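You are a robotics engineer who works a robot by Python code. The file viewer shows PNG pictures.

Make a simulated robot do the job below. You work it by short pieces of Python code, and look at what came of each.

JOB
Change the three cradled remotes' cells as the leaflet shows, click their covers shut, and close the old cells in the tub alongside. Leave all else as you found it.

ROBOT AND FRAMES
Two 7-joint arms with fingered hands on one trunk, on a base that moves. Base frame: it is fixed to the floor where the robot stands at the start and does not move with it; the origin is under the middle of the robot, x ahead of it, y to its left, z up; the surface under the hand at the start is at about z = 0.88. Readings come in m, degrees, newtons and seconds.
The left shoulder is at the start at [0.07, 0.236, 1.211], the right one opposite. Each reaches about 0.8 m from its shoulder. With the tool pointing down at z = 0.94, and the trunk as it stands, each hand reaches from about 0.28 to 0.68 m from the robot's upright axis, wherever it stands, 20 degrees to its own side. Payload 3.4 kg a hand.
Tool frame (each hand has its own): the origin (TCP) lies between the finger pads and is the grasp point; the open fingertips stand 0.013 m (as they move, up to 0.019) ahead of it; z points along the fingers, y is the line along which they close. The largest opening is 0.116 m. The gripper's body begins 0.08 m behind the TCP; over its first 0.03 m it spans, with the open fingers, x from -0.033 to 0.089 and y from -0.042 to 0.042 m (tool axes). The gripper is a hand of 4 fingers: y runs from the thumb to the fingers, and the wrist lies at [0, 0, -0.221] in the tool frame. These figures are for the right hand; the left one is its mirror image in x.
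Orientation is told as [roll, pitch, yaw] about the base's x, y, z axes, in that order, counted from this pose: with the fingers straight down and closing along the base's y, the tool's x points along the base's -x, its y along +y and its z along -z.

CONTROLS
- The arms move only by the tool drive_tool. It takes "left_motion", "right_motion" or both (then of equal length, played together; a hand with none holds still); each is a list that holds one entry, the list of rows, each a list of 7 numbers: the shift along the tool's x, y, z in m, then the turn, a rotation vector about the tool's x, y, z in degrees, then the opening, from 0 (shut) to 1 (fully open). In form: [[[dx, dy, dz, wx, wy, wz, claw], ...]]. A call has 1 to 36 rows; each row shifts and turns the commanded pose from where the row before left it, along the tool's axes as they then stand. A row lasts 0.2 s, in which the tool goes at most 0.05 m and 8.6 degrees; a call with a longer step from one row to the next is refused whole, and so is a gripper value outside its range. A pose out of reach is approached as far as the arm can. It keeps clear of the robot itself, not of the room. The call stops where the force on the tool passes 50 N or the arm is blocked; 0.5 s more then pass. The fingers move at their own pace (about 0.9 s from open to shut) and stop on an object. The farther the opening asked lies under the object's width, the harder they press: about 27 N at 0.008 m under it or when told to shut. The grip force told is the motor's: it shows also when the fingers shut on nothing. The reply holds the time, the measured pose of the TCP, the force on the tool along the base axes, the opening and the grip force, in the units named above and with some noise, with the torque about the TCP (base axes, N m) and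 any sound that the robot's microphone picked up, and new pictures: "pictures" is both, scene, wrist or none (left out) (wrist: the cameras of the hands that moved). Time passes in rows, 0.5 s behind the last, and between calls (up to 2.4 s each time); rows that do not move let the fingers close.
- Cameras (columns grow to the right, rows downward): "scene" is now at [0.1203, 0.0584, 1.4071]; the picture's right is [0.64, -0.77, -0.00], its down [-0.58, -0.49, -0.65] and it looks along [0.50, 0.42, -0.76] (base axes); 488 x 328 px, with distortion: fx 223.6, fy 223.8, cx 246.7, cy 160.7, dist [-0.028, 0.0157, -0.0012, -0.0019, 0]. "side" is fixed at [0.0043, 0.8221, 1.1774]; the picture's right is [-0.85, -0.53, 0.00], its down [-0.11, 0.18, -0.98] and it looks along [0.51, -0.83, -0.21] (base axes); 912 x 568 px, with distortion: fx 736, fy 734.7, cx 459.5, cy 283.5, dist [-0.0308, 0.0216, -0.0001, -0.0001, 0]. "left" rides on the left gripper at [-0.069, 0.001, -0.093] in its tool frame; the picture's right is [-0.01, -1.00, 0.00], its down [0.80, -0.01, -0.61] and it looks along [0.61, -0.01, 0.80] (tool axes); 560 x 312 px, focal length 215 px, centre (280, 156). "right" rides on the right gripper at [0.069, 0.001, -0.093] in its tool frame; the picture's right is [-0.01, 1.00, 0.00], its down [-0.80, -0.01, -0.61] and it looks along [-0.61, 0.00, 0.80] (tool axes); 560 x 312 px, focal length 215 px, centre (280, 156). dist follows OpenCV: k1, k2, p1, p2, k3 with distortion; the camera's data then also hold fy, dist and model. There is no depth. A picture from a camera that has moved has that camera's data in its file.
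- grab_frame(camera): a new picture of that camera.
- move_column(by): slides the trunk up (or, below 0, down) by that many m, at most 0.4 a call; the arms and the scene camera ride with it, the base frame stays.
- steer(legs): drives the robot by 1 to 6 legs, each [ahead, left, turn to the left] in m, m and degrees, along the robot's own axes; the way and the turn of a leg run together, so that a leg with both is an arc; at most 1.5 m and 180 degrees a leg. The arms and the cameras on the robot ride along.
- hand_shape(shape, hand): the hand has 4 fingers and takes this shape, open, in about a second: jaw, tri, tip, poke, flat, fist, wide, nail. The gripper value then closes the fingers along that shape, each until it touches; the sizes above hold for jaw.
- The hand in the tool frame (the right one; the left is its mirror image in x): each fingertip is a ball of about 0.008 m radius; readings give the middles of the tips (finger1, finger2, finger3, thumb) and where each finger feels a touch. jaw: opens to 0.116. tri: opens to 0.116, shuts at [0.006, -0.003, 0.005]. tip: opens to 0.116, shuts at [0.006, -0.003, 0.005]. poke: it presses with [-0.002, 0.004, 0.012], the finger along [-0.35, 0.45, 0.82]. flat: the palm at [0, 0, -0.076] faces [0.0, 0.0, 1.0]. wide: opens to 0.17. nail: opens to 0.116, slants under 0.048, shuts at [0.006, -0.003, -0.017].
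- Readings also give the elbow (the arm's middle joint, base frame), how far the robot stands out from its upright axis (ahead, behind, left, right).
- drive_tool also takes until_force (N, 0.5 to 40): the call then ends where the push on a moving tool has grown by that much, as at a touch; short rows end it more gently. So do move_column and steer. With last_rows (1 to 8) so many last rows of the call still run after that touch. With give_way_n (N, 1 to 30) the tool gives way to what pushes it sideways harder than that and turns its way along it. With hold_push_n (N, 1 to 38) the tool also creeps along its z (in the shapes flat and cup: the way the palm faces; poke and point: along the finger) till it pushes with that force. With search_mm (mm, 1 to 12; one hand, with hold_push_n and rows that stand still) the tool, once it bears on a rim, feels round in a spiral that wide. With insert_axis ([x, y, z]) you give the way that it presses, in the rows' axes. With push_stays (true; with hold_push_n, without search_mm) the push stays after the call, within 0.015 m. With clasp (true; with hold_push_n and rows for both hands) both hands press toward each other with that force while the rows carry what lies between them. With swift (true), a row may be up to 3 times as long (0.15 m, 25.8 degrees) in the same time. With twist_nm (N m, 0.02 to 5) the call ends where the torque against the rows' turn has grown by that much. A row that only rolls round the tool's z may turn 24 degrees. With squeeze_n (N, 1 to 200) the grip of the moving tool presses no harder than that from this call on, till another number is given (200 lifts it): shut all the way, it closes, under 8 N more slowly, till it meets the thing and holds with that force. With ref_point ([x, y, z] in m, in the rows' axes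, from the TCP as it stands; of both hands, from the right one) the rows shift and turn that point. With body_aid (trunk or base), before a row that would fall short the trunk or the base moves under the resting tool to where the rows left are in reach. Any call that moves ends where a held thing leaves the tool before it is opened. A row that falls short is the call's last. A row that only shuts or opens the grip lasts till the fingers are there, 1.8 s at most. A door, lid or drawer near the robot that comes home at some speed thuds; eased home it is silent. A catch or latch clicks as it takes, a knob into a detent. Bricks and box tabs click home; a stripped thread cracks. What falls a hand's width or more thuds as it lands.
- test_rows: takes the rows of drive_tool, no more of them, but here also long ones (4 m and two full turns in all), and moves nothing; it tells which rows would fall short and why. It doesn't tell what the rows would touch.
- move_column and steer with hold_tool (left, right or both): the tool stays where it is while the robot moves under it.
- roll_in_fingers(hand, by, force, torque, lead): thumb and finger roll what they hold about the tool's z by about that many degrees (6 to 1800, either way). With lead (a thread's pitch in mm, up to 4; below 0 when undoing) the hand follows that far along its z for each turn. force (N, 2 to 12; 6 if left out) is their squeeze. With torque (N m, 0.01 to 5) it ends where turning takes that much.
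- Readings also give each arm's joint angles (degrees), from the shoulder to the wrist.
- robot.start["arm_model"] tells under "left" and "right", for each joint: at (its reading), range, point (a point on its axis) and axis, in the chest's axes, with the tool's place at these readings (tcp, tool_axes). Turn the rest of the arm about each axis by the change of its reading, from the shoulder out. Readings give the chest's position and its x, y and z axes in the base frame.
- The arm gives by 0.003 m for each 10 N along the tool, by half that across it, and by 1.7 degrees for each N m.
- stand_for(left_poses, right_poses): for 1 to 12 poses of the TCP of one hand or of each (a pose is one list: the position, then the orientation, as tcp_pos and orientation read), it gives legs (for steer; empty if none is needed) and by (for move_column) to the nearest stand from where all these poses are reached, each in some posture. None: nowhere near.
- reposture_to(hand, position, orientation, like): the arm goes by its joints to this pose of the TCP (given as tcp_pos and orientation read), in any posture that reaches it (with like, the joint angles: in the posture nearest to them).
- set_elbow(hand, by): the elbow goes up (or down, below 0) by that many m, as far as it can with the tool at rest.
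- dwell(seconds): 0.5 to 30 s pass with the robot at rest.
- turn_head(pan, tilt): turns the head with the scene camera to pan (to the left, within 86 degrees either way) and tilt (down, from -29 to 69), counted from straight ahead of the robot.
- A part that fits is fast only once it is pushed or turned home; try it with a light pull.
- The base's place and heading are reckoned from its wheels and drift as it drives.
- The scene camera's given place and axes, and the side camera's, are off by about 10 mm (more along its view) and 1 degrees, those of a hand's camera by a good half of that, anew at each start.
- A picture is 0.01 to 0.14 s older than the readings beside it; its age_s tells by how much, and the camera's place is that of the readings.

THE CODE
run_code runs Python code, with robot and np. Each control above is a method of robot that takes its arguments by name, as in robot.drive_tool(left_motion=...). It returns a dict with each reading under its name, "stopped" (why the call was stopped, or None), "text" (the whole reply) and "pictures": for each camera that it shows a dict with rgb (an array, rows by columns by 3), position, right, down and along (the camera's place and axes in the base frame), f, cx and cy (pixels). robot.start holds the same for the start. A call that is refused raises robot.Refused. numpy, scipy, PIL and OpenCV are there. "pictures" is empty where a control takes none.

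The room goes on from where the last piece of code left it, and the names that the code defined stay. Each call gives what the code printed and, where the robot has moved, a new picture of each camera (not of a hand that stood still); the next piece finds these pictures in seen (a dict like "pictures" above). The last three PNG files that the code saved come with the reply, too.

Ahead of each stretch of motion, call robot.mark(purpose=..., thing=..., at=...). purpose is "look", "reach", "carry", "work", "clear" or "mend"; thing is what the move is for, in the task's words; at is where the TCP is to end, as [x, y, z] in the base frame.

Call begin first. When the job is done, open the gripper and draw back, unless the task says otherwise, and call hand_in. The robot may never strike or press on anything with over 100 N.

Request:
begin()

```text
The code runs in /workdir/runs/start0.
time: 0.0
left_tcp_pos: [0.3609, 0.4413, 1.1241]
left_orientation: [0.0, 0.1, 0.0]
left_force: [0.2, -1.1, 0.2]
left_torque: [-0.02, -0.01, 0.0]
left_grip_width: 0.1158
left_grasp_force: 0.0
left_shape: jaw
left_fingertips: [[-0.0185, 0.0659, 0.005], [0.0191, 0.0662, 0.0062], [0.0188, -0.0658, 0.0056], [-0.0194, -0.0657, 0.0044]]
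left_joint angles: [-10.3, 87.7, 36.9, 110.3, -82.6, 115.6, -69.0]
left_elbow: [0.0942, 0.5085, 1.2122]
right_tcp_pos: [0.474, 0.0036, 1.0373]
right_orientation: [-0.1, 0.0, 0.0]
right_force: [-0.1, -0.5, 0.1]
right_torque: [-0.03, -0.04, -0.02]
right_grip_width: 0.1159
right_grasp_force: 0.1
right_shape: jaw
right_fingertips: [[0.0192, 0.0665, 0.0044], [-0.0191, 0.066, 0.0051], [-0.0187, -0.0665, 0.0049], [0.0194, -0.0661, 0.0052]]
right_joint angles: [72.0, 6.8, -58.5, 83.6, 66.6, -115.3, -23.6]
right_elbow: [0.3359, -0.2456, 1.1409]
trunk travel left (down, up): [-0.717, 0.223]
robot x, y, heading: [0.0016, -0.0006, 0.0]
stands out: [0.521, 0.263, 0.572, 0.312]
chest position: [0.003, 0.0014, 1.2105]
chest axes: [[1.0, 0.0, -0.0024], [0.0, 1.0, -0.0016], [0.0024, 0.0016, 1.0]]
head pan, tilt: [40.0, 49.5]
at 0 s; pictures: scene, right, left, side
```

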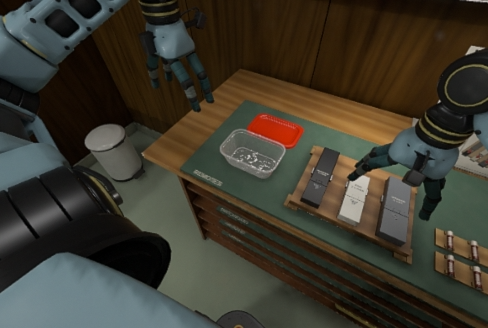

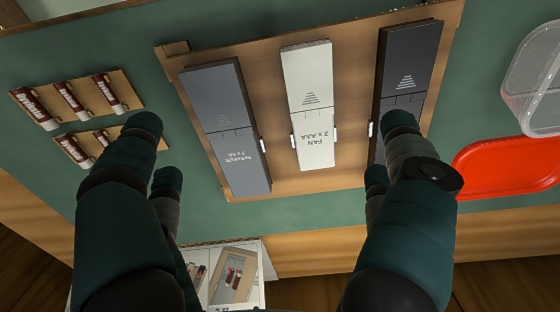

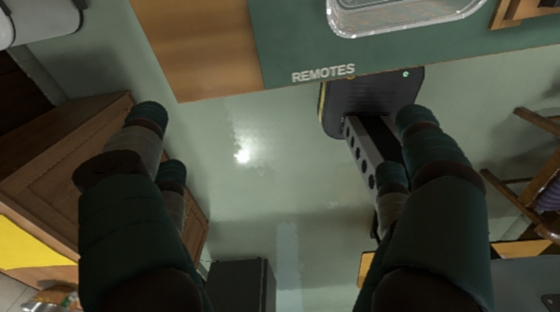

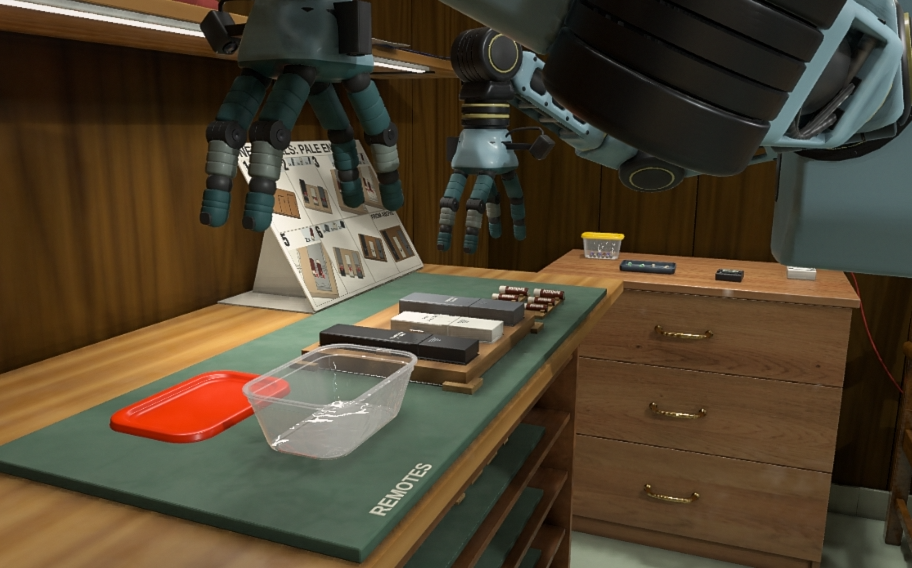

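```python
import cv2, numpy as np
from PIL import Image
print(robot.start.keys())
for k,v in robot.start['pictures'].items():
    print(k,{a:(b if a!='rgb' else b.shape) for a,b in v.items()})
def save(img,name,crop=None,s=2):
    if isinstance(img,dict): img=img['rgb']
    if crop: img=img[crop[1]:crop[3],crop[0]:crop[2]]
    im=cv2.resize(np.ascontiguousarray(img),None,fx=s,fy=s,interpolation=cv2.INTER_CUBIC)
    Image.fromarray(im).save(name)
P0=robot.start['pictures']
save(P0['side'],'a.png',(210,120,450,320),5)
save(P0['right'],'b.png',None,3)
save(P0['side'],'c.png',(280,260,600,420),4)
print(robot.start['arm_model'])
```

```text
dict_keys(['stopped', 'text', 'time', 'left_tcp_pos', 'left_orientation', 'left_force', 'left_torque', 'left_grip_width', 'left_grasp_force', 'left_shape', 'left_fingertips', 'left_joint angles', 'left_elbow', 'right_tcp_pos', 'right_orientation', 'right_force', 'right_torque', 'right_grip_width', 'right_grasp_force', 'right_shape', 'right_fingertips', 'right_joint angles', 'right_elbow', 'trunk travel left (down, up)', 'robot x, y, heading', 'stands out', 'chest position', 'chest axes', 'head pan, tilt', 'pictures', 'arm_model'])
scene {'position': array([0.1203, 0.0584, 1.4071]), 'right': array([ 6.426e-01, -7.662e-01, -3.000e-04]), 'down': array([-0.5845, -0.4899, -0.6468]), 'along': array([ 0.4955,  0.4158, -0.7626]), 'f': 223.6, 'cx': 246.7, 'cy': 160.7, 'fy': 223.8, 'dist': array([-0.028 ,  0.0157, -0.0012, -0.0019,  0.    ]), 'model': 'radial', 'age_s': 0.041, 'rgb': (328, 488, 3)}
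right {'position': array([0.4048, 0.0033, 1.1313]), 'right': array([ 0.0077,  1.    , -0.0013]), 'down': array([ 0.7942, -0.0054,  0.6075]), 'along': array([ 0.6075, -0.0057, -0.7943]), 'f': 214.8, 'cx': 280.0, 'cy': 156.0, 'age_s': 0.02, 'rgb': (312, 560, 3)}
left {'position': array([0.4293, 0.4418, 1.217 ]), 'right': array([ 8.7e-03, -1.0e+00, -7.0e-04]), 'down': array([-0.7932, -0.0073,  0.609 ]), 'along': array([-0.609 , -0.0048, -0.7932]), 'f': 214.8, 'cx': 280.0, 'cy': 156.0, 'age_s': 0.019, 'rgb': (312, 560, 3)}
side {'position': array([0.0043, 0.8221, 1.1774]), 'right': array([-0.8507, -0.5256,  0.    ]), 'down': array([-0.1113,  0.1801, -0.9773]), 'along': array([ 0.5137, -0.8314, -0.2118]), 'f': 736.0, 'cx': 459.5, 'cy': 283.5, 'fy': 734.7, 'dist': array([-0.0308,  0.0216, -0.0001, -0.0001,  0.    ]), 'model': 'radial', 'age_s': 0.094, 'rgb': (568, 912, 3)}
{'left': {'at': [-10.35, 87.69, 36.89, 110.3, -82.61, 115.57, -69.02], 'range': [[-66.0, 170.0], [-23.0, 147.0], [-147.0, 147.0], [2.0, 144.0], [-164.0, 164.0], [-115.0, 115.0], [-172.0, 172.0]], 'point': [[0.0671, 0.1672, 0.0005], [0.0671, 0.2341, 0.0006], [0.0665, 0.3161, -0.0025], [0.0907, 0.5081, 0.0031], [0.181, 0.5036, 0.0487], [0.3545, 0.4367, 0.1382], [0.3547, 0.4368, 0.0832]], 'axis': [[0.0, -1.0, -0.0016], [0.9842, 0.0003, -0.1772], [0.0072, -0.9992, 0.0381], [0.4491, -0.0308, -0.8929], [-0.8404, 0.3246, -0.4339], [0.3584, 0.9335, 0.0041], [-0.0039, -0.0028, 1.0]], 'slides': [False, False, False, False, False, False, False], 'tcp': [0.3554, 0.4373, -0.0832], 'tool_axes': [[-1.0, 0.0005, -0.0039], [0.0005, 1.0, 0.0029], [0.0039, 0.0028, -1.0]]}, 'right': {'at': [71.97, 6.77, -58.5, 83.6, 66.6, -115.32, -23.62], 'range': [[-66.0, 170.0], [-23.0, 147.0], [-147.0, 147.0], [2.0, 144.0], [-164.0, 164.0],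 [-115.0, 115.0], [-172.0, 172.0]], 'point': [[0.0671, -0.1712, 0.0], [0.0671, -0.2381, -0.0001], [0.1446, -0.2477, -0.0252], [0.3329, -0.2459, -0.0702], [0.3939, -0.1716, -0.0385], [0.4682, -0.0008, 0.0504], [0.4684, -0.0007, -0.0046]], 'axis': [[0.0, -1.0, -0.0016], [-0.3071, 0.0016, -0.9517], [0.945, -0.1174, -0.3052], [0.2032, -0.5202, 0.8295], [0.3598, 0.8276, 0.4309], [0.9164, -0.4002, 0.0032], [0.0044, 0.002, -1.0]], 'slides': [False, False, False, False, False, False, False], 'tcp': [0.4692, -0.0004, -0.171], 'tool_axes': [[-1.0, -0.0005, -0.0044], [-0.0005, 1.0, 0.002], [0.0044, 0.002, -1.0]]}}
at 0 s; pictures: a.png, b.png, c.png
```

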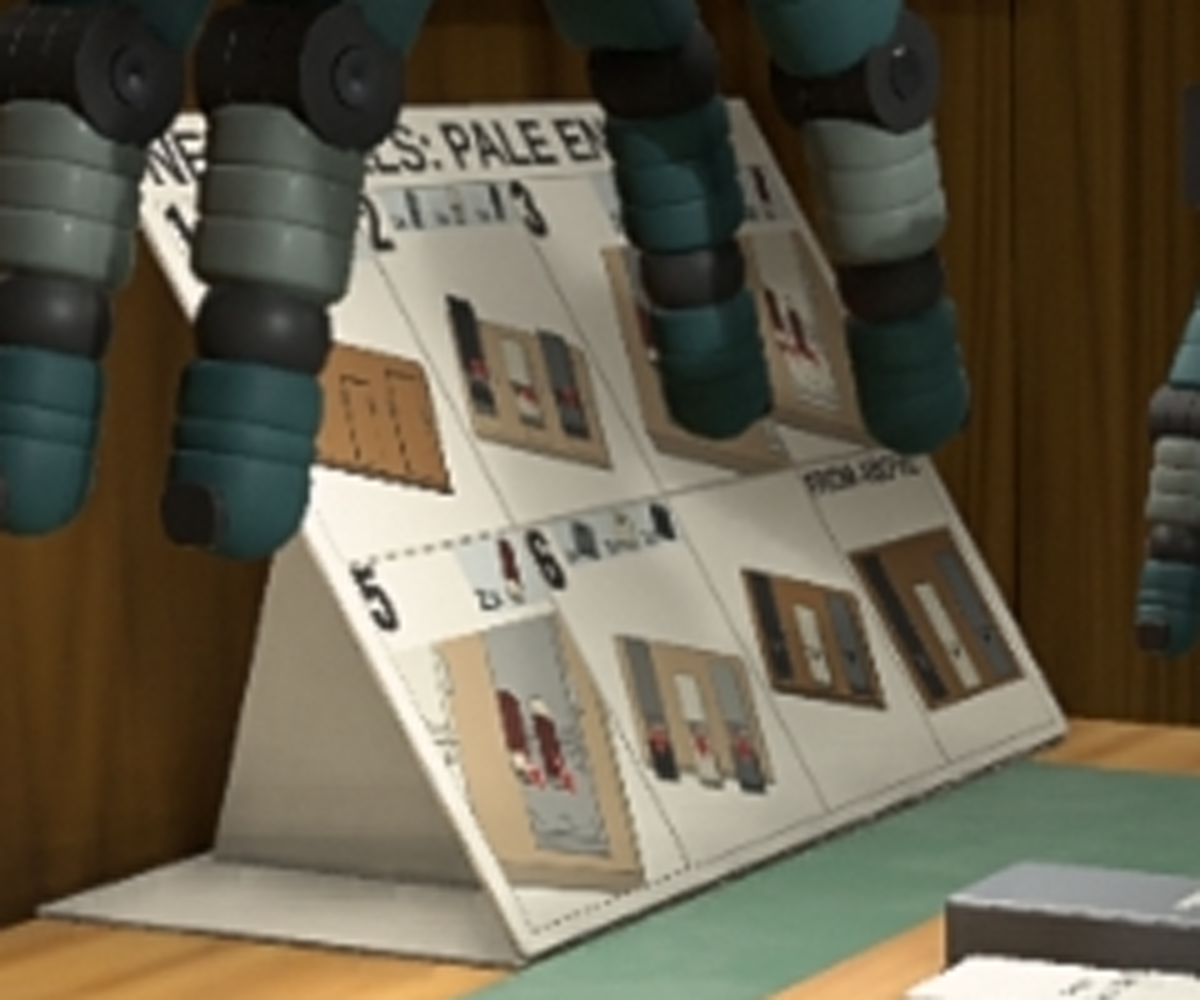

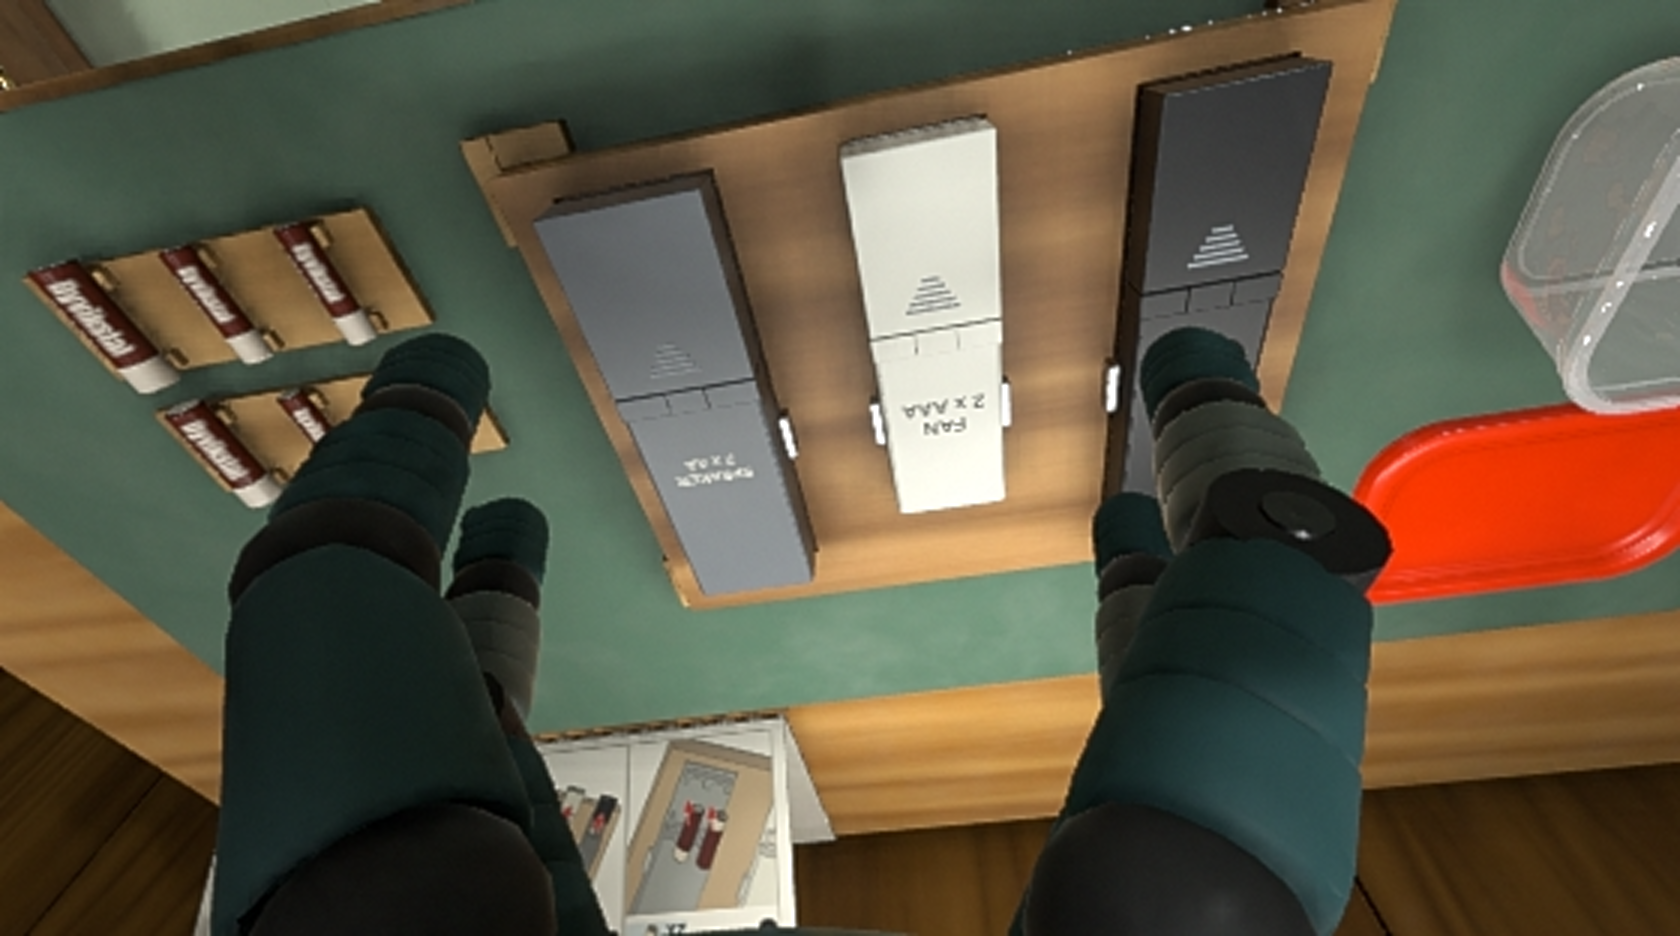

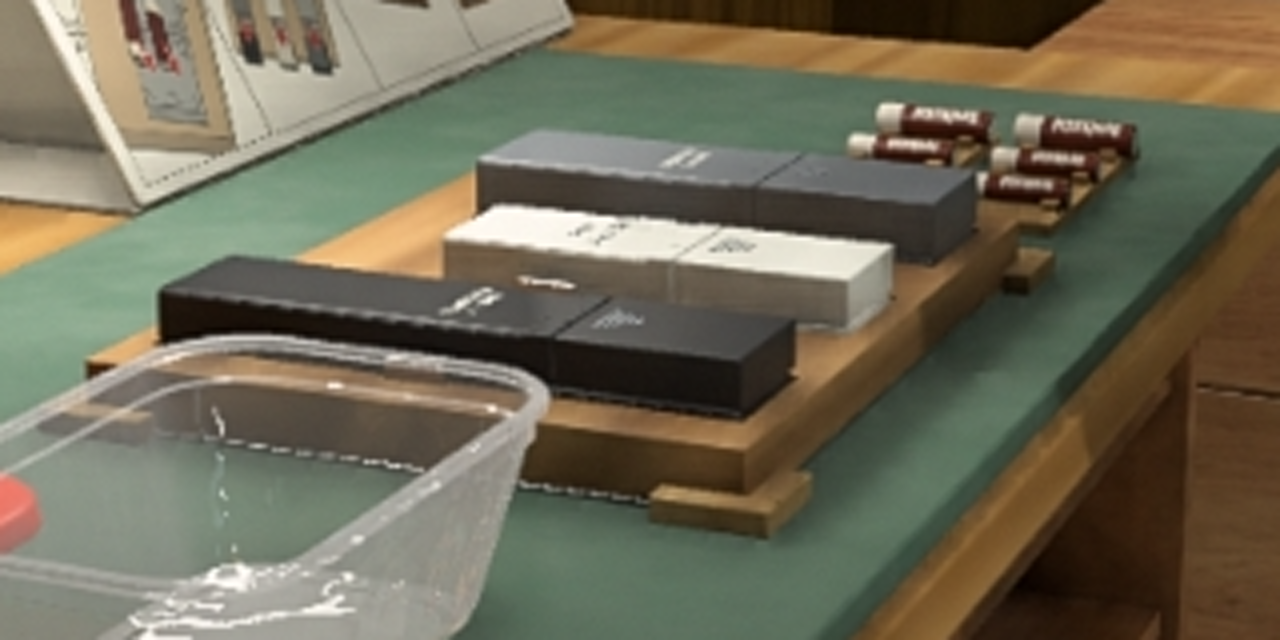

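```python
from scipy.spatial.transform import Rotation as Rot
def ray(c,u,v):
    fy=c.get('fy',c['f'])
    if 'dist' in c:
        K=np.array([[c['f'],0,c['cx']],[0,fy,c['cy']],[0,0,1]])
        x,y=cv2.undistortPoints(np.array([[[u,v]]],float),K,np.array(c['dist'],float))[0,0]
    else: x,y=(u-c['cx'])/c['f'],(v-c['cy'])/fy
    d=np.array(c['right'])*x+np.array(c['down'])*y+np.array(c['along'])
    return np.array(c['position']),d/np.linalg.norm(d)
def onz(c,u,v,z):
    o,d=ray(c,u,v); return o+d*(z-o[2])/d[2]
def proj(c,p):
    p=np.atleast_2d(p)-np.array(c['position'])
    x=p@c['right']/(p@c['along']); y=p@c['down']/(p@c['along'])
    if 'dist' in c:
        k1,k2,p1,p2,k3=c['dist']; r2=x*x+y*y; g=1+k1*r2+k2*r2**2+k3*r2**3
        x,y=x*g+2*p1*x*y+p2*(r2+2*x*x), y*g+p1*(r2+2*y*y)+2*p2*x*y
    return np.squeeze(np.c_[c['cx']+c['f']*x,c['cy']+c.get('fy',c['f'])*y])
def tri(obs):
    A=np.zeros((3,3));b=np.zeros(3);rs=[]
    for c,u,v in obs:
        o,d=ray(c,u,v);M=np.eye(3)-np.outer(d,d);A+=M;b+=M@o;rs.append((o,M))
    p=np.linalg.solve(A,b); return p,[round(float(np.linalg.norm(M@(p-o))),4) for o,M in rs]
np.set_printoptions(precision=4,suppress=True)
print(tri([(P0['side'],314,312),(P0['right'],261,238)]))
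print(onz(P0['side'],314,312,0.88),onz(P0['side'],423,266,0.88))
robot.mark(purpose='look',thing='leaflet',at=[0.474,0.0036,1.0373])
r=robot.turn_head(pan=-12,tilt=42)
S1=r['pictures']['scene']
save(S1,'a.png',None,3)
```

```text
(array([ 0.8151, -0.04  ,  0.8782]), [0.0004, 0.0004])
[ 0.8113 -0.0357  0.88  ] [ 0.8854 -0.4551  0.88  ]
at 2 s; pictures: scene, side, a.png
```

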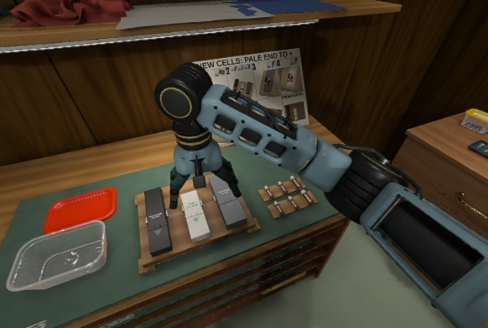

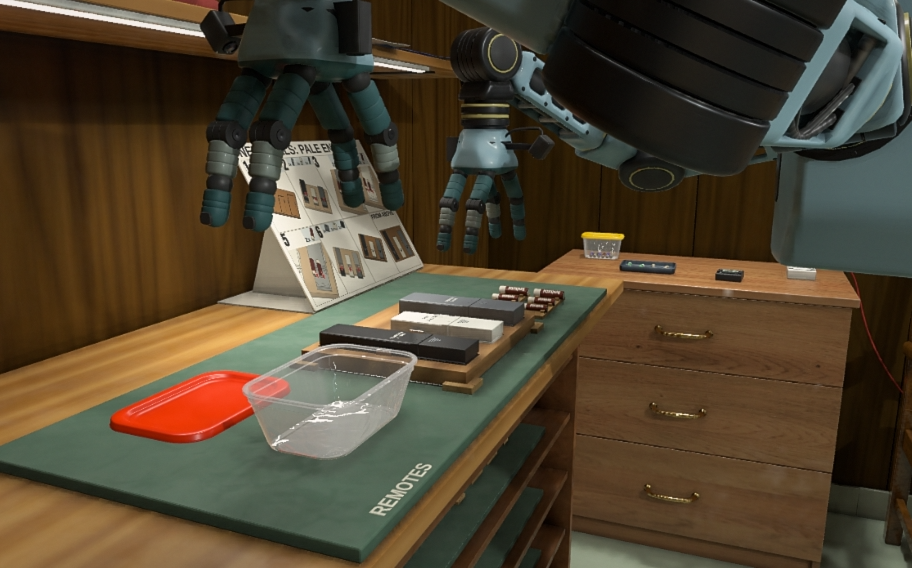

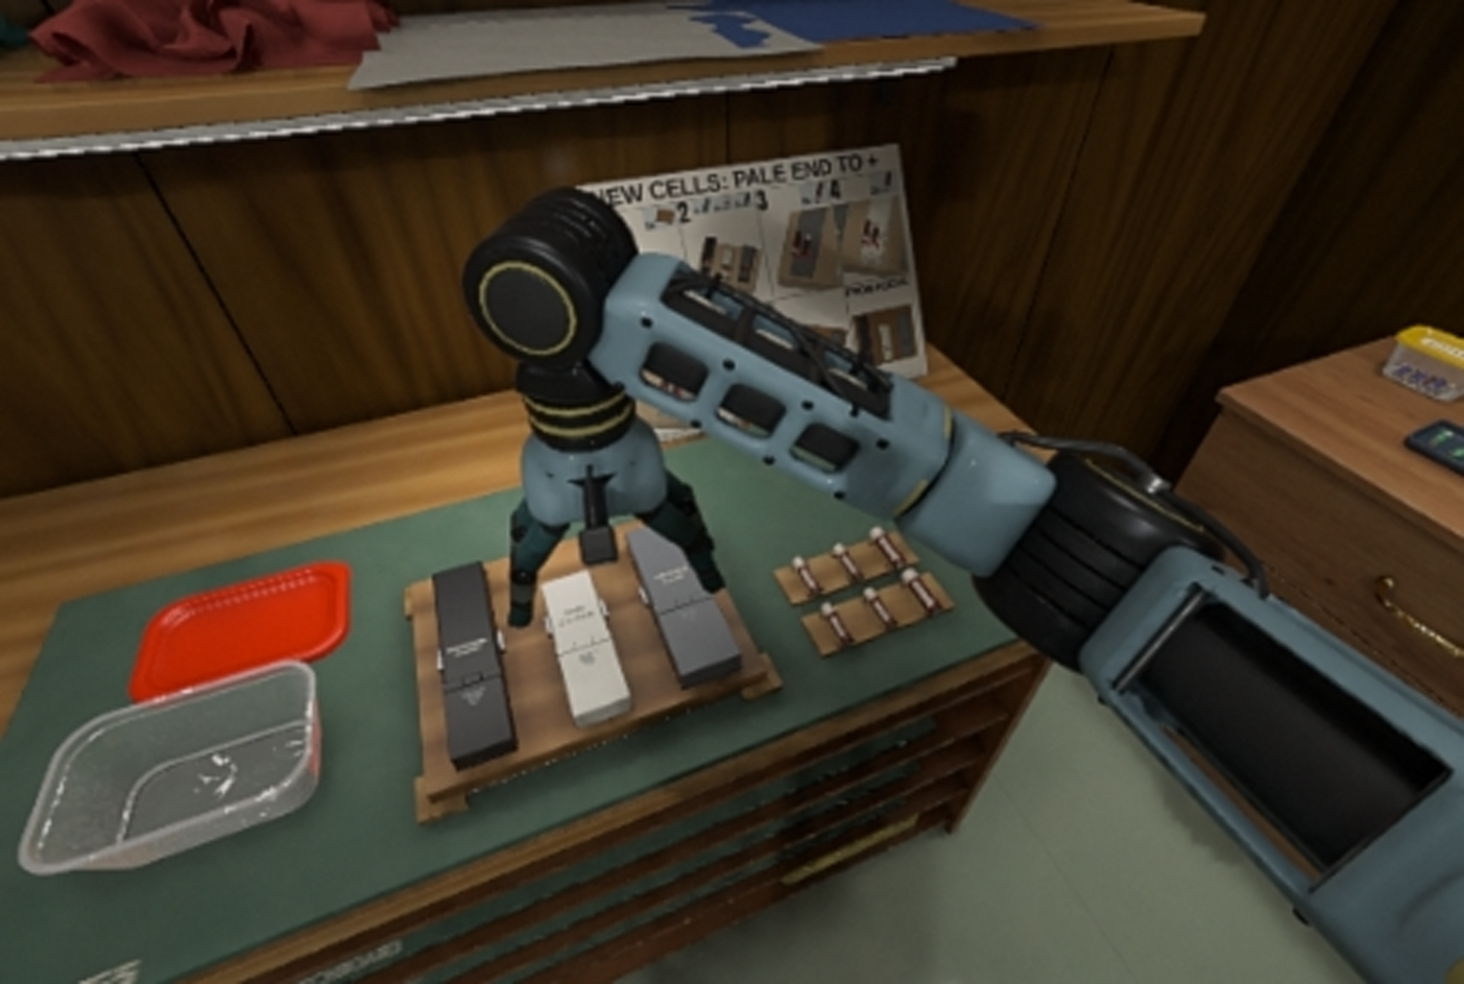

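```python
sd=P0['side'];R0=P0['right']
print('leaf TR',tri([(sd,359,140),(S1,299,48.3)]))
print('leaf BR',tri([(sd,423.5,266),(S1,309.3,124.3)]))
print('lamp end',tri([(sd,433,70),(S1,955/3,65/3)]))
# remote corners top
def sc(x,y): return (sd,280+x/4-0.375,260+y/4-0.375)
def rc(x,y): return (R0,x/3-.33,y/3-.33)
def s1(x,y): return (S1,x/3-.33,y/3-.33)
print('black near left',tri([sc(742,363),rc(1332,62),s1(450,757)]))
print('black near right',tri([sc(795,320),rc(1162,93),s1(514,738)]))
print('black far left',tri([sc(160,288),s1(432,573)]))
print('white near left',tri([sc(847,280),rc(995,128),s1(575,715)]))
print('white near right',tri([sc(893,245),rc(842,157),s1(631,697)]))
print('white far left',tri([sc(443,240),rc(1004,498),s1(541,581)]))
print('white far right',tri([sc(495,207),rc(901,513),s1(589,570)]))
print('grey near left',tri([sc(932,202),rc(703,190),s1(681,677)]))
print('grey near right',tri([sc(977,171),rc(535,220),s1(739,656)]))
print('grey far left',tri([sc(476,158),rc(812,581),s1(625,536)]))
print('grey far right',tri([sc(530,130),rc(705,593)]))
print('cradle near left',tri([sc(745,450),s1(428,796)]))
```

```text
leaf TR (array([ 1.0295, -0.4219,  1.1519]), [0.0078, 0.0078])
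leaf BR (array([ 0.8913, -0.4585,  0.8828]), [0.0057, 0.0057])
lamp end (array([ 0.7997, -0.364 ,  1.2851]), [0.0084, 0.0084])
black near left (array([0.4212, 0.1414, 0.926 ]), [0.0033, 0.0059, 0.0064])
black near right (array([0.4286, 0.0961, 0.9259]), [0.002, 0.0048, 0.0051])
black far left (array([0.6041, 0.1791, 0.9326]), [0.0029, 0.0029])
white near left (array([0.4372, 0.0498, 0.9268]), [0.0021, 0.004, 0.0042])
white near right (array([0.4443, 0.0057, 0.9271]), [0.0017, 0.0035, 0.0035])
white far left (array([0.5767, 0.0742, 0.9275]), [0.0034, 0.0051, 0.0073])
white far right (array([0.5845, 0.0313, 0.9272]), [0.0013, 0.0044, 0.005])
grey near left (array([ 0.4517, -0.0356,  0.9318]), [0.0016, 0.0032, 0.0028])
grey near right (array([ 0.4604, -0.0865,  0.9318]), [0.002, 0.0032, 0.0028])
grey far left (array([ 0.619 , -0.0064,  0.9324]), [0.0008, 0.0052, 0.0051])
grey far right (array([ 0.6335, -0.0618,  0.9286]), [0.0011, 0.0011])
cradle near left (array([0.4015, 0.1659, 0.9116]), [0.0, 0.0])
at 2 s; pictures: none, as the robot has not moved
```

```python
from scipy.spatial.transform import Slerp
RB=np.diag([-1.,1,-1])
def Rm(o): return Rot.from_euler('xyz',o,degrees=True).as_matrix()@RB
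def eul(R): return Rot.from_matrix(R@RB.T).as_euler('xyz',degrees=True)
ST=dict(r)
def upd(r):
    global ST
    for k,v in r.items(): ST[k]=v
    return r
def pose(h): return np.array(ST[h+'_tcp_pos'],float),Rm(ST[h+'_orientation'])
CL={'left':1.0,'right':1.0}
def rows_from(p,R,seq):
    rows=[]
    for q,Q,c in seq:
        d=R.T@(q-p); w=Rot.from_matrix(R.T@Q).as_rotvec(degrees=True)
        rows.append([float(x) for x in (*d,*w,np.clip(c,0,1))]); p,R=q,Q
    return rows
def path(p,R,c,wps,v=0.04,wv=7.0,ease=True,smooth=True,n=None):
    # wps: list of (pos,R,claw); returns dense samples with rounded corners and eased ends
    Ps=[np.array(p,float)]+[np.array(w[0],float) for w in wps]
    Rs=[R]+[w[1] for w in wps]; Cs=[c]+[w[2] for w in wps]
    T=[0]
    for i in range(1,len(Ps)):
        a=np.degrees(Rot.from_matrix(Rs[i-1].T@Rs[i]).magnitude())
        vv=wps[i-1][3] if len(wps[i-1])>3 else v
        T.append(T[-1]+max(np.linalg.norm(Ps[i]-Ps[i-1])/vv,a/wv,0.05))
    T=np.array(T);L=T[-1]
    N=n or max(1,int(np.ceil(L+(1.0 if ease and L>2 else 0))))
    w=np.ones(N)
    if ease and N>=4: w[0]=0.5;w[-1]=0.5
    s=np.cumsum(w)/w.sum()*L; s[-1]=L
    sl=Slerp(T,Rot.from_matrix(np.array(Rs))); Ps=np.array(Ps)
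    out=[]
    for t in s:
        f=lambda t:np.array([np.interp(t,T,Ps[:,k]) for k in range(3)])
        e=min(0.7,t,L-t) if smooth else 0
        q=(f(t-e)+2*f(t)+f(t+e))/4
        out.append((q,sl(min(t,L)).as_matrix(),float(np.interp(t,T,Cs))))
    return out
def brief(r,h):
    print('t',r.get('time'),'stopped:',r['stopped'],'| pos',r[h+'_tcp_pos'],'ori',r[h+'_orientation'],'F',r[h+'_force'],'T',r[h+'_torque'],'w',r[h+'_grip_width'],'gf',r[h+'_grasp_force'])
    known=('time','left_','right_','trunk travel','robot x','stands out','chest','head pan')
    for l in r['text'].split('\n'):
        if not l.startswith(known) or (l.startswith(h) and 'touch' in l): print('   ',l)
def go(h,wps,v=0.04,wv=7.0,ease=True,smooth=True,hold=0,test=False,start=None,n=None,**kw):
    p,R=start or pose(h)
    seq=path(p,R,CL[h],wps,v,wv,ease,smooth,n)
    seq+= [seq[-1]]*hold
    rows=rows_from(p,R,seq)
    if test:
        t=robot.test_rows(**{h+'_motion':[rows]}); print(len(rows),'rows',t['text']); return t
    r=upd(robot.drive_tool(**{h+'_motion':[rows]},**kw)); CL[h]=rows[-1][6]
    brief(r,h); return r
Cn=np.array([0.925,-0.235,1.015])
for d in (0.24,0.27,0.30):
  for pit in (-38,-48):
    R=Rm([0,pit,10]); al=R@np.array([-0.61,0,0.8]);al/=np.linalg.norm(al)
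    cam=Cn-al*d; tcp=cam-R@np.array([0.069,0.001,-0.093])
    print(d,pit,cam,tcp,tcp-R[:,2]*0.221)
    go('right',[(tcp,R,1.0)],test=True)
```

```text
0.24 -38 [ 0.6964 -0.2753  1.0758] [ 0.8065 -0.2569  1.045 ] [ 0.6725 -0.2805  1.2191]
12 rows right hand would fall short: row 11, 12 (row 11: the arm is stretched; short by 0.021 m and 2.0 degrees; no clear posture reaches the last pose from here; it does with the base 0.1 m ahead and 0.0 to the left; with body_aid the robot looks for a place from which the rows are in reach)
right fingertips at the last pose, as now bent (base frame): [[0.782, -0.196, 1.031], [0.812, -0.191, 1.054], [0.835, -0.321, 1.054], [0.805, -0.326, 1.031]]
0.24 -48 [ 0.6894 -0.2765  1.0346] [ 0.8031 -0.2575  1.0236] [ 0.6414 -0.286   1.1715]
12 rows every row is in reach
right fingertips at the last pose, as now bent (base frame): [[0.782, -0.196, 1.007], [0.807, -0.192, 1.035], [0.83, -0.322, 1.035], [0.805, -0.326, 1.007]]
0.27 -38 [ 0.6678 -0.2804  1.0834] [ 0.7779 -0.262   1.0526] [ 0.6439 -0.2856  1.2267]
12 rows every row is in reach
right fingertips at the last pose, as now bent (base frame): [[0.754, -0.201, 1.038], [0.783, -0.196, 1.061], [0.806, -0.326, 1.061], [0.777, -0.331, 1.038]]
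0.27 -48 [ 0.66   -0.2817  1.037 ] [ 0.7737 -0.2627  1.0261] [ 0.612  -0.2912  1.1739]
12 rows every row is in reach
right fingertips at the last pose, as now bent (base frame): [[0.752, -0.201, 1.009], [0.777, -0.197, 1.038], [0.8, -0.327, 1.038], [0.775, -0.331, 1.009]]
0.3 -38 [ 0.6392 -0.2854  1.091 ] [ 0.7493 -0.267   1.0602] [ 0.6153 -0.2906  1.2343]
11 rows every row is in reach
right fingertips at the last pose, as now bent (base frame): [[0.725, -0.206, 1.046], [0.755, -0.201, 1.069], [0.778, -0.331, 1.069], [0.748, -0.336, 1.045]]
0.3 -48 [ 0.6305 -0.2869  1.0394] [ 0.7442 -0.2679  1.0285] [ 0.5825 -0.2964  1.1764]
11 rows every row is in reach
right fingertips at the last pose, as now bent (base frame): [[0.723, -0.206, 1.012], [0.748, -0.202, 1.04], [0.771, -0.332, 1.04], [0.746, -0.336, 1.012]]
at 2 s; pictures: scene, side
```

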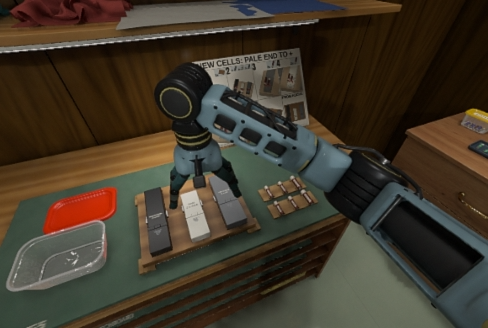

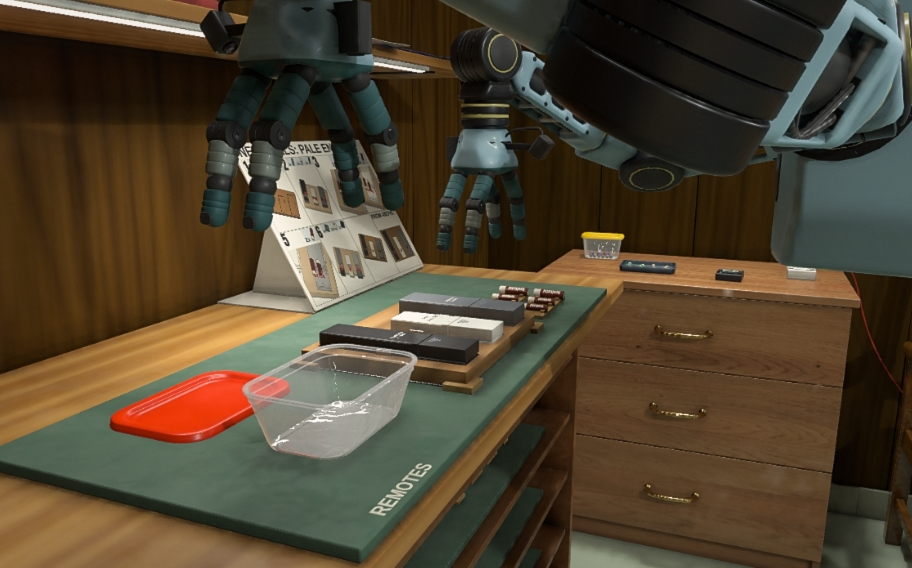

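```python
R=Rm([0,-46,10]); tcp=np.array([0.797,-0.265,1.035])
robot.mark(purpose='look',thing='leaflet',at=tcp.tolist())
upd(robot.hand_shape(shape='wide',hand='right'))
r=go('right',[(tcp,R,1.0)],pictures='both')
L1=r['pictures']['right']; S2=r['pictures']['scene']; SD2=r['pictures'].get('side')
save(L1['rgb'][::-1,::-1],'a.png',None,3)
save(S2,'b.png',(0,150,330,310),5)
```

```text
t 6.4 stopped: None | pos [0.7952, -0.266, 1.0364] ori [-0.1, -45.8, 10.2] F [0.2, 0.1, 0.2] T [0.0, 0.0, 0.0] w 0.1671 gf 0.1
    right joints allow a turn about the tool's z of: [270.0, -80.0]
at 6 s; pictures: scene, right, side, a.png, b.png
```

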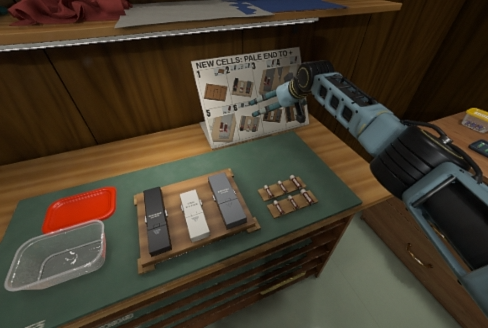

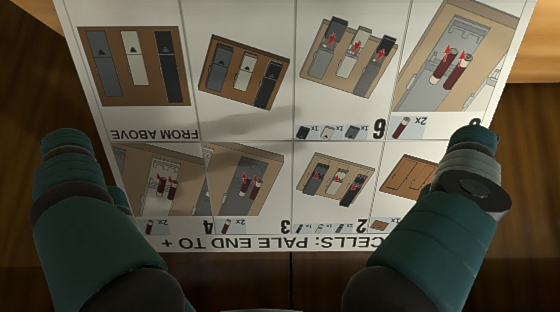

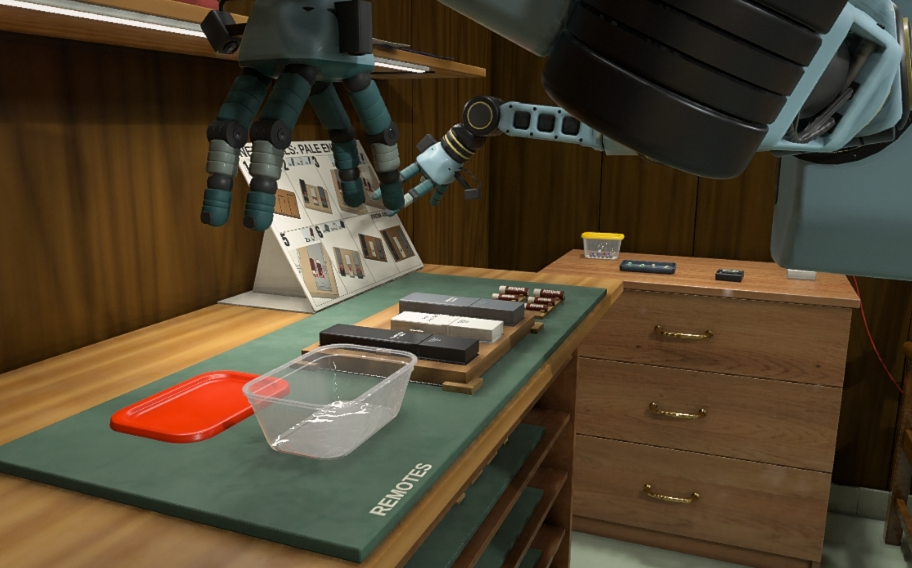

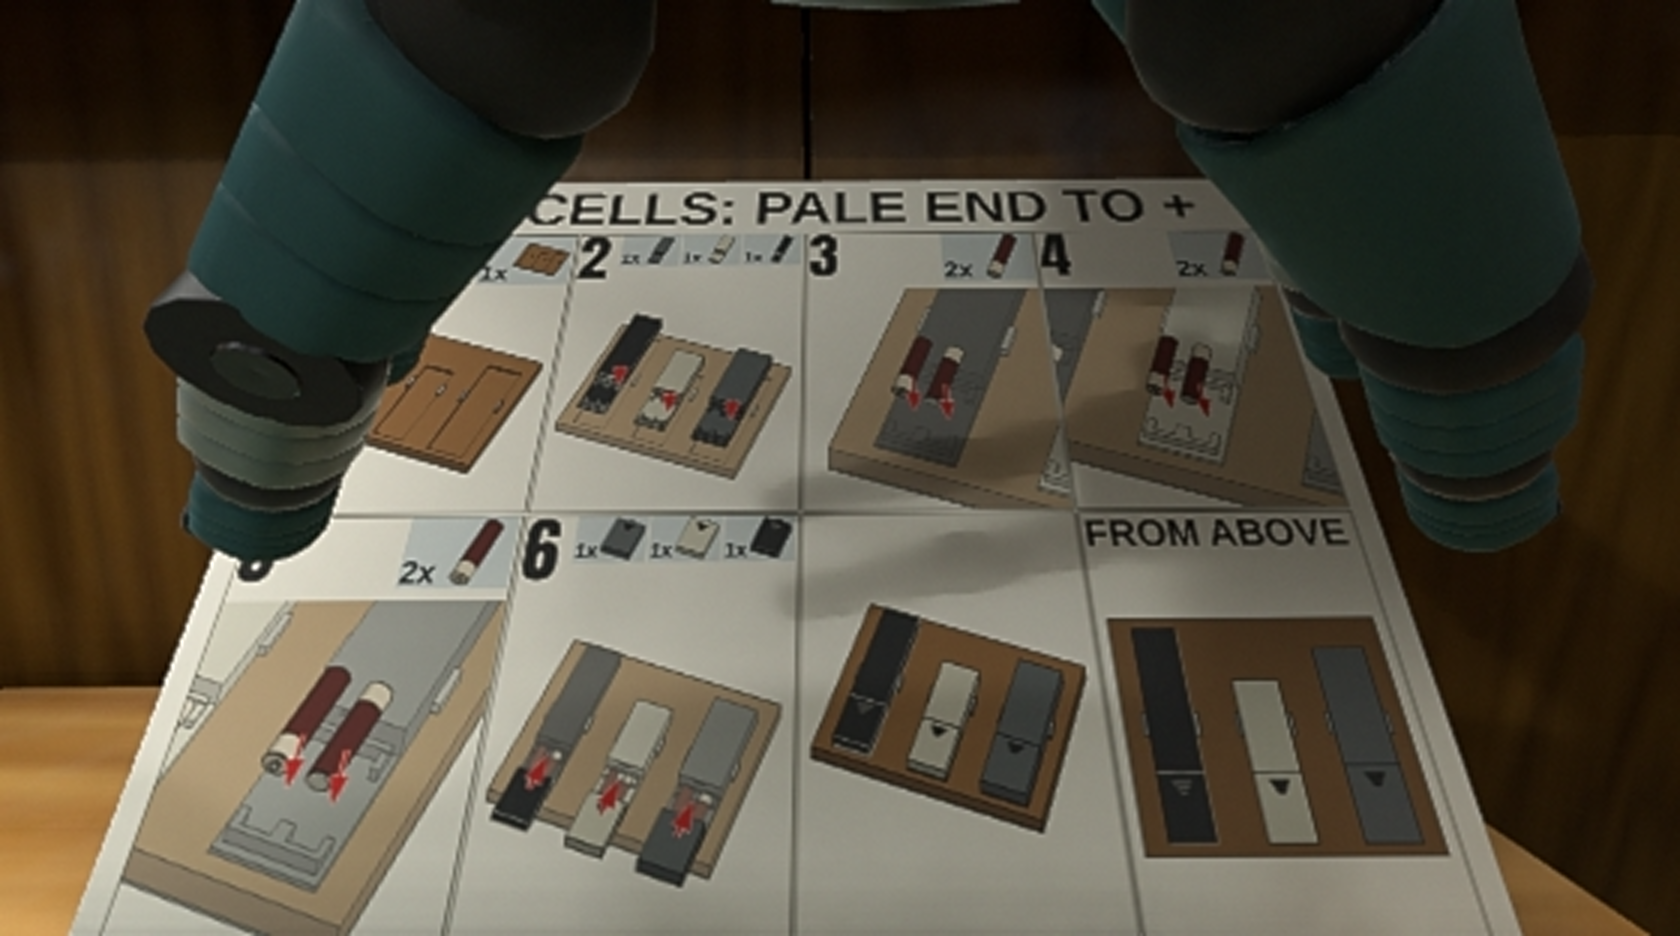

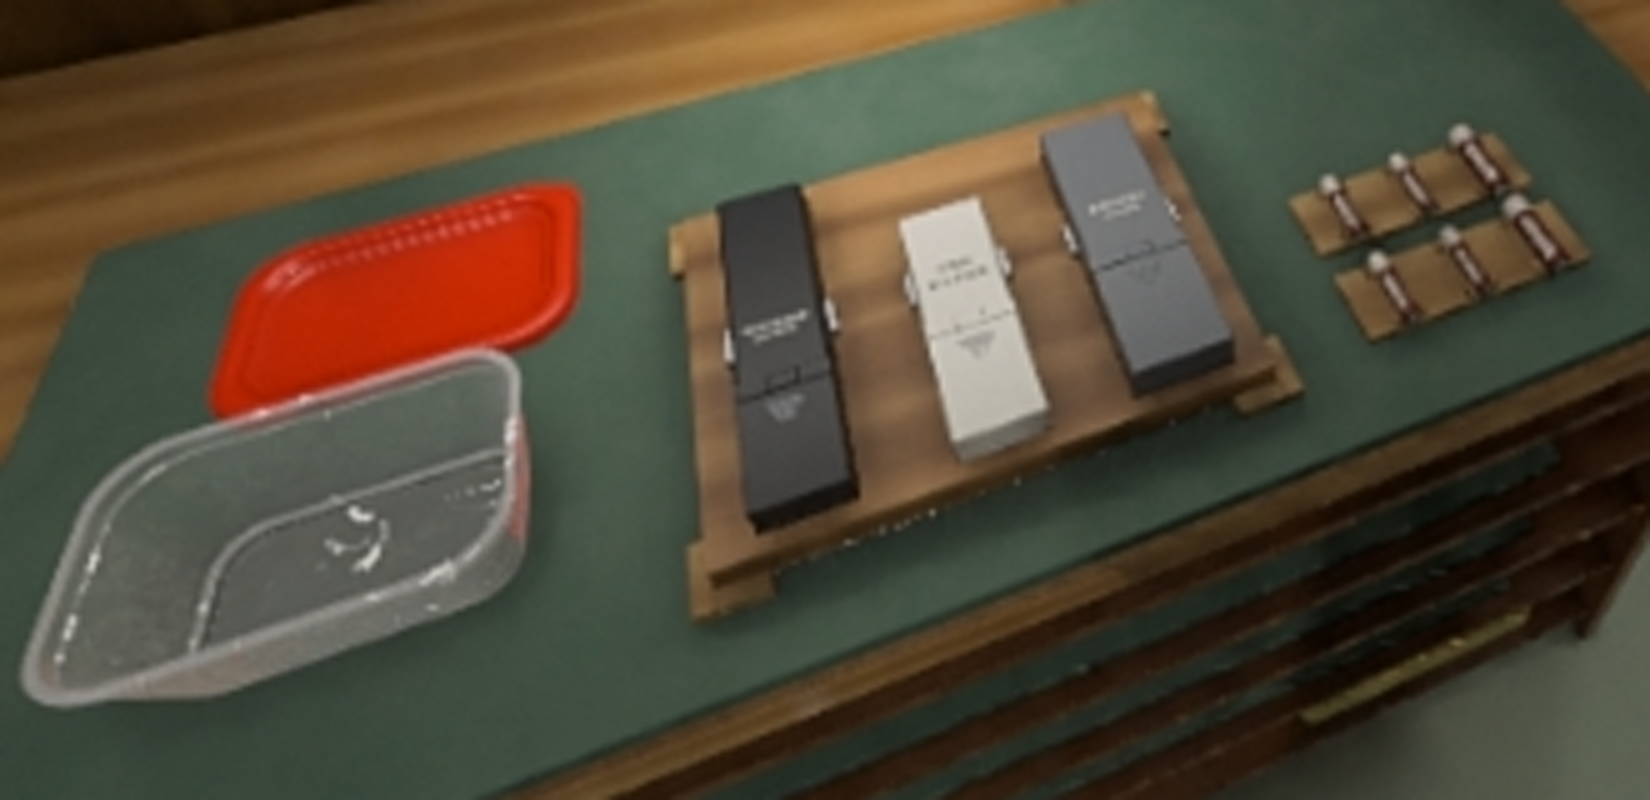

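```python
def grab(cam,n=4):
    fs=[robot.grab_frame(camera=cam) for _ in range(n)]
    fs=[f['pictures'][cam] if 'pictures' in f else f for f in fs]
    c=dict(fs[-1]); c['rgb']=np.clip(np.mean([f['rgb'].astype(float) for f in fs],0),0,255).round().astype(np.uint8)
    for k in ('position','right','down','along'): c[k]=np.mean([f[k] for f in fs],0)
    return c
def gam(img,g=0.6):
    if isinstance(img,dict): img=img['rgb']
    return (255*(img/255.)**g).astype(np.uint8)
L1=grab('right',6); S2=grab('scene',6); SD2=grab('side',4)
im=L1['rgb'][::-1,::-1]
save(gam(im,0.8),'a.png',(30,165,275,312),7)
save(gam(im,0.7),'b.png',(265,70,460,175),8)
save(gam(SD2,0.6),'c.png',(380,280,540,380),10)
```

```text
at 6 s; pictures: a.png, b.png, c.png
```

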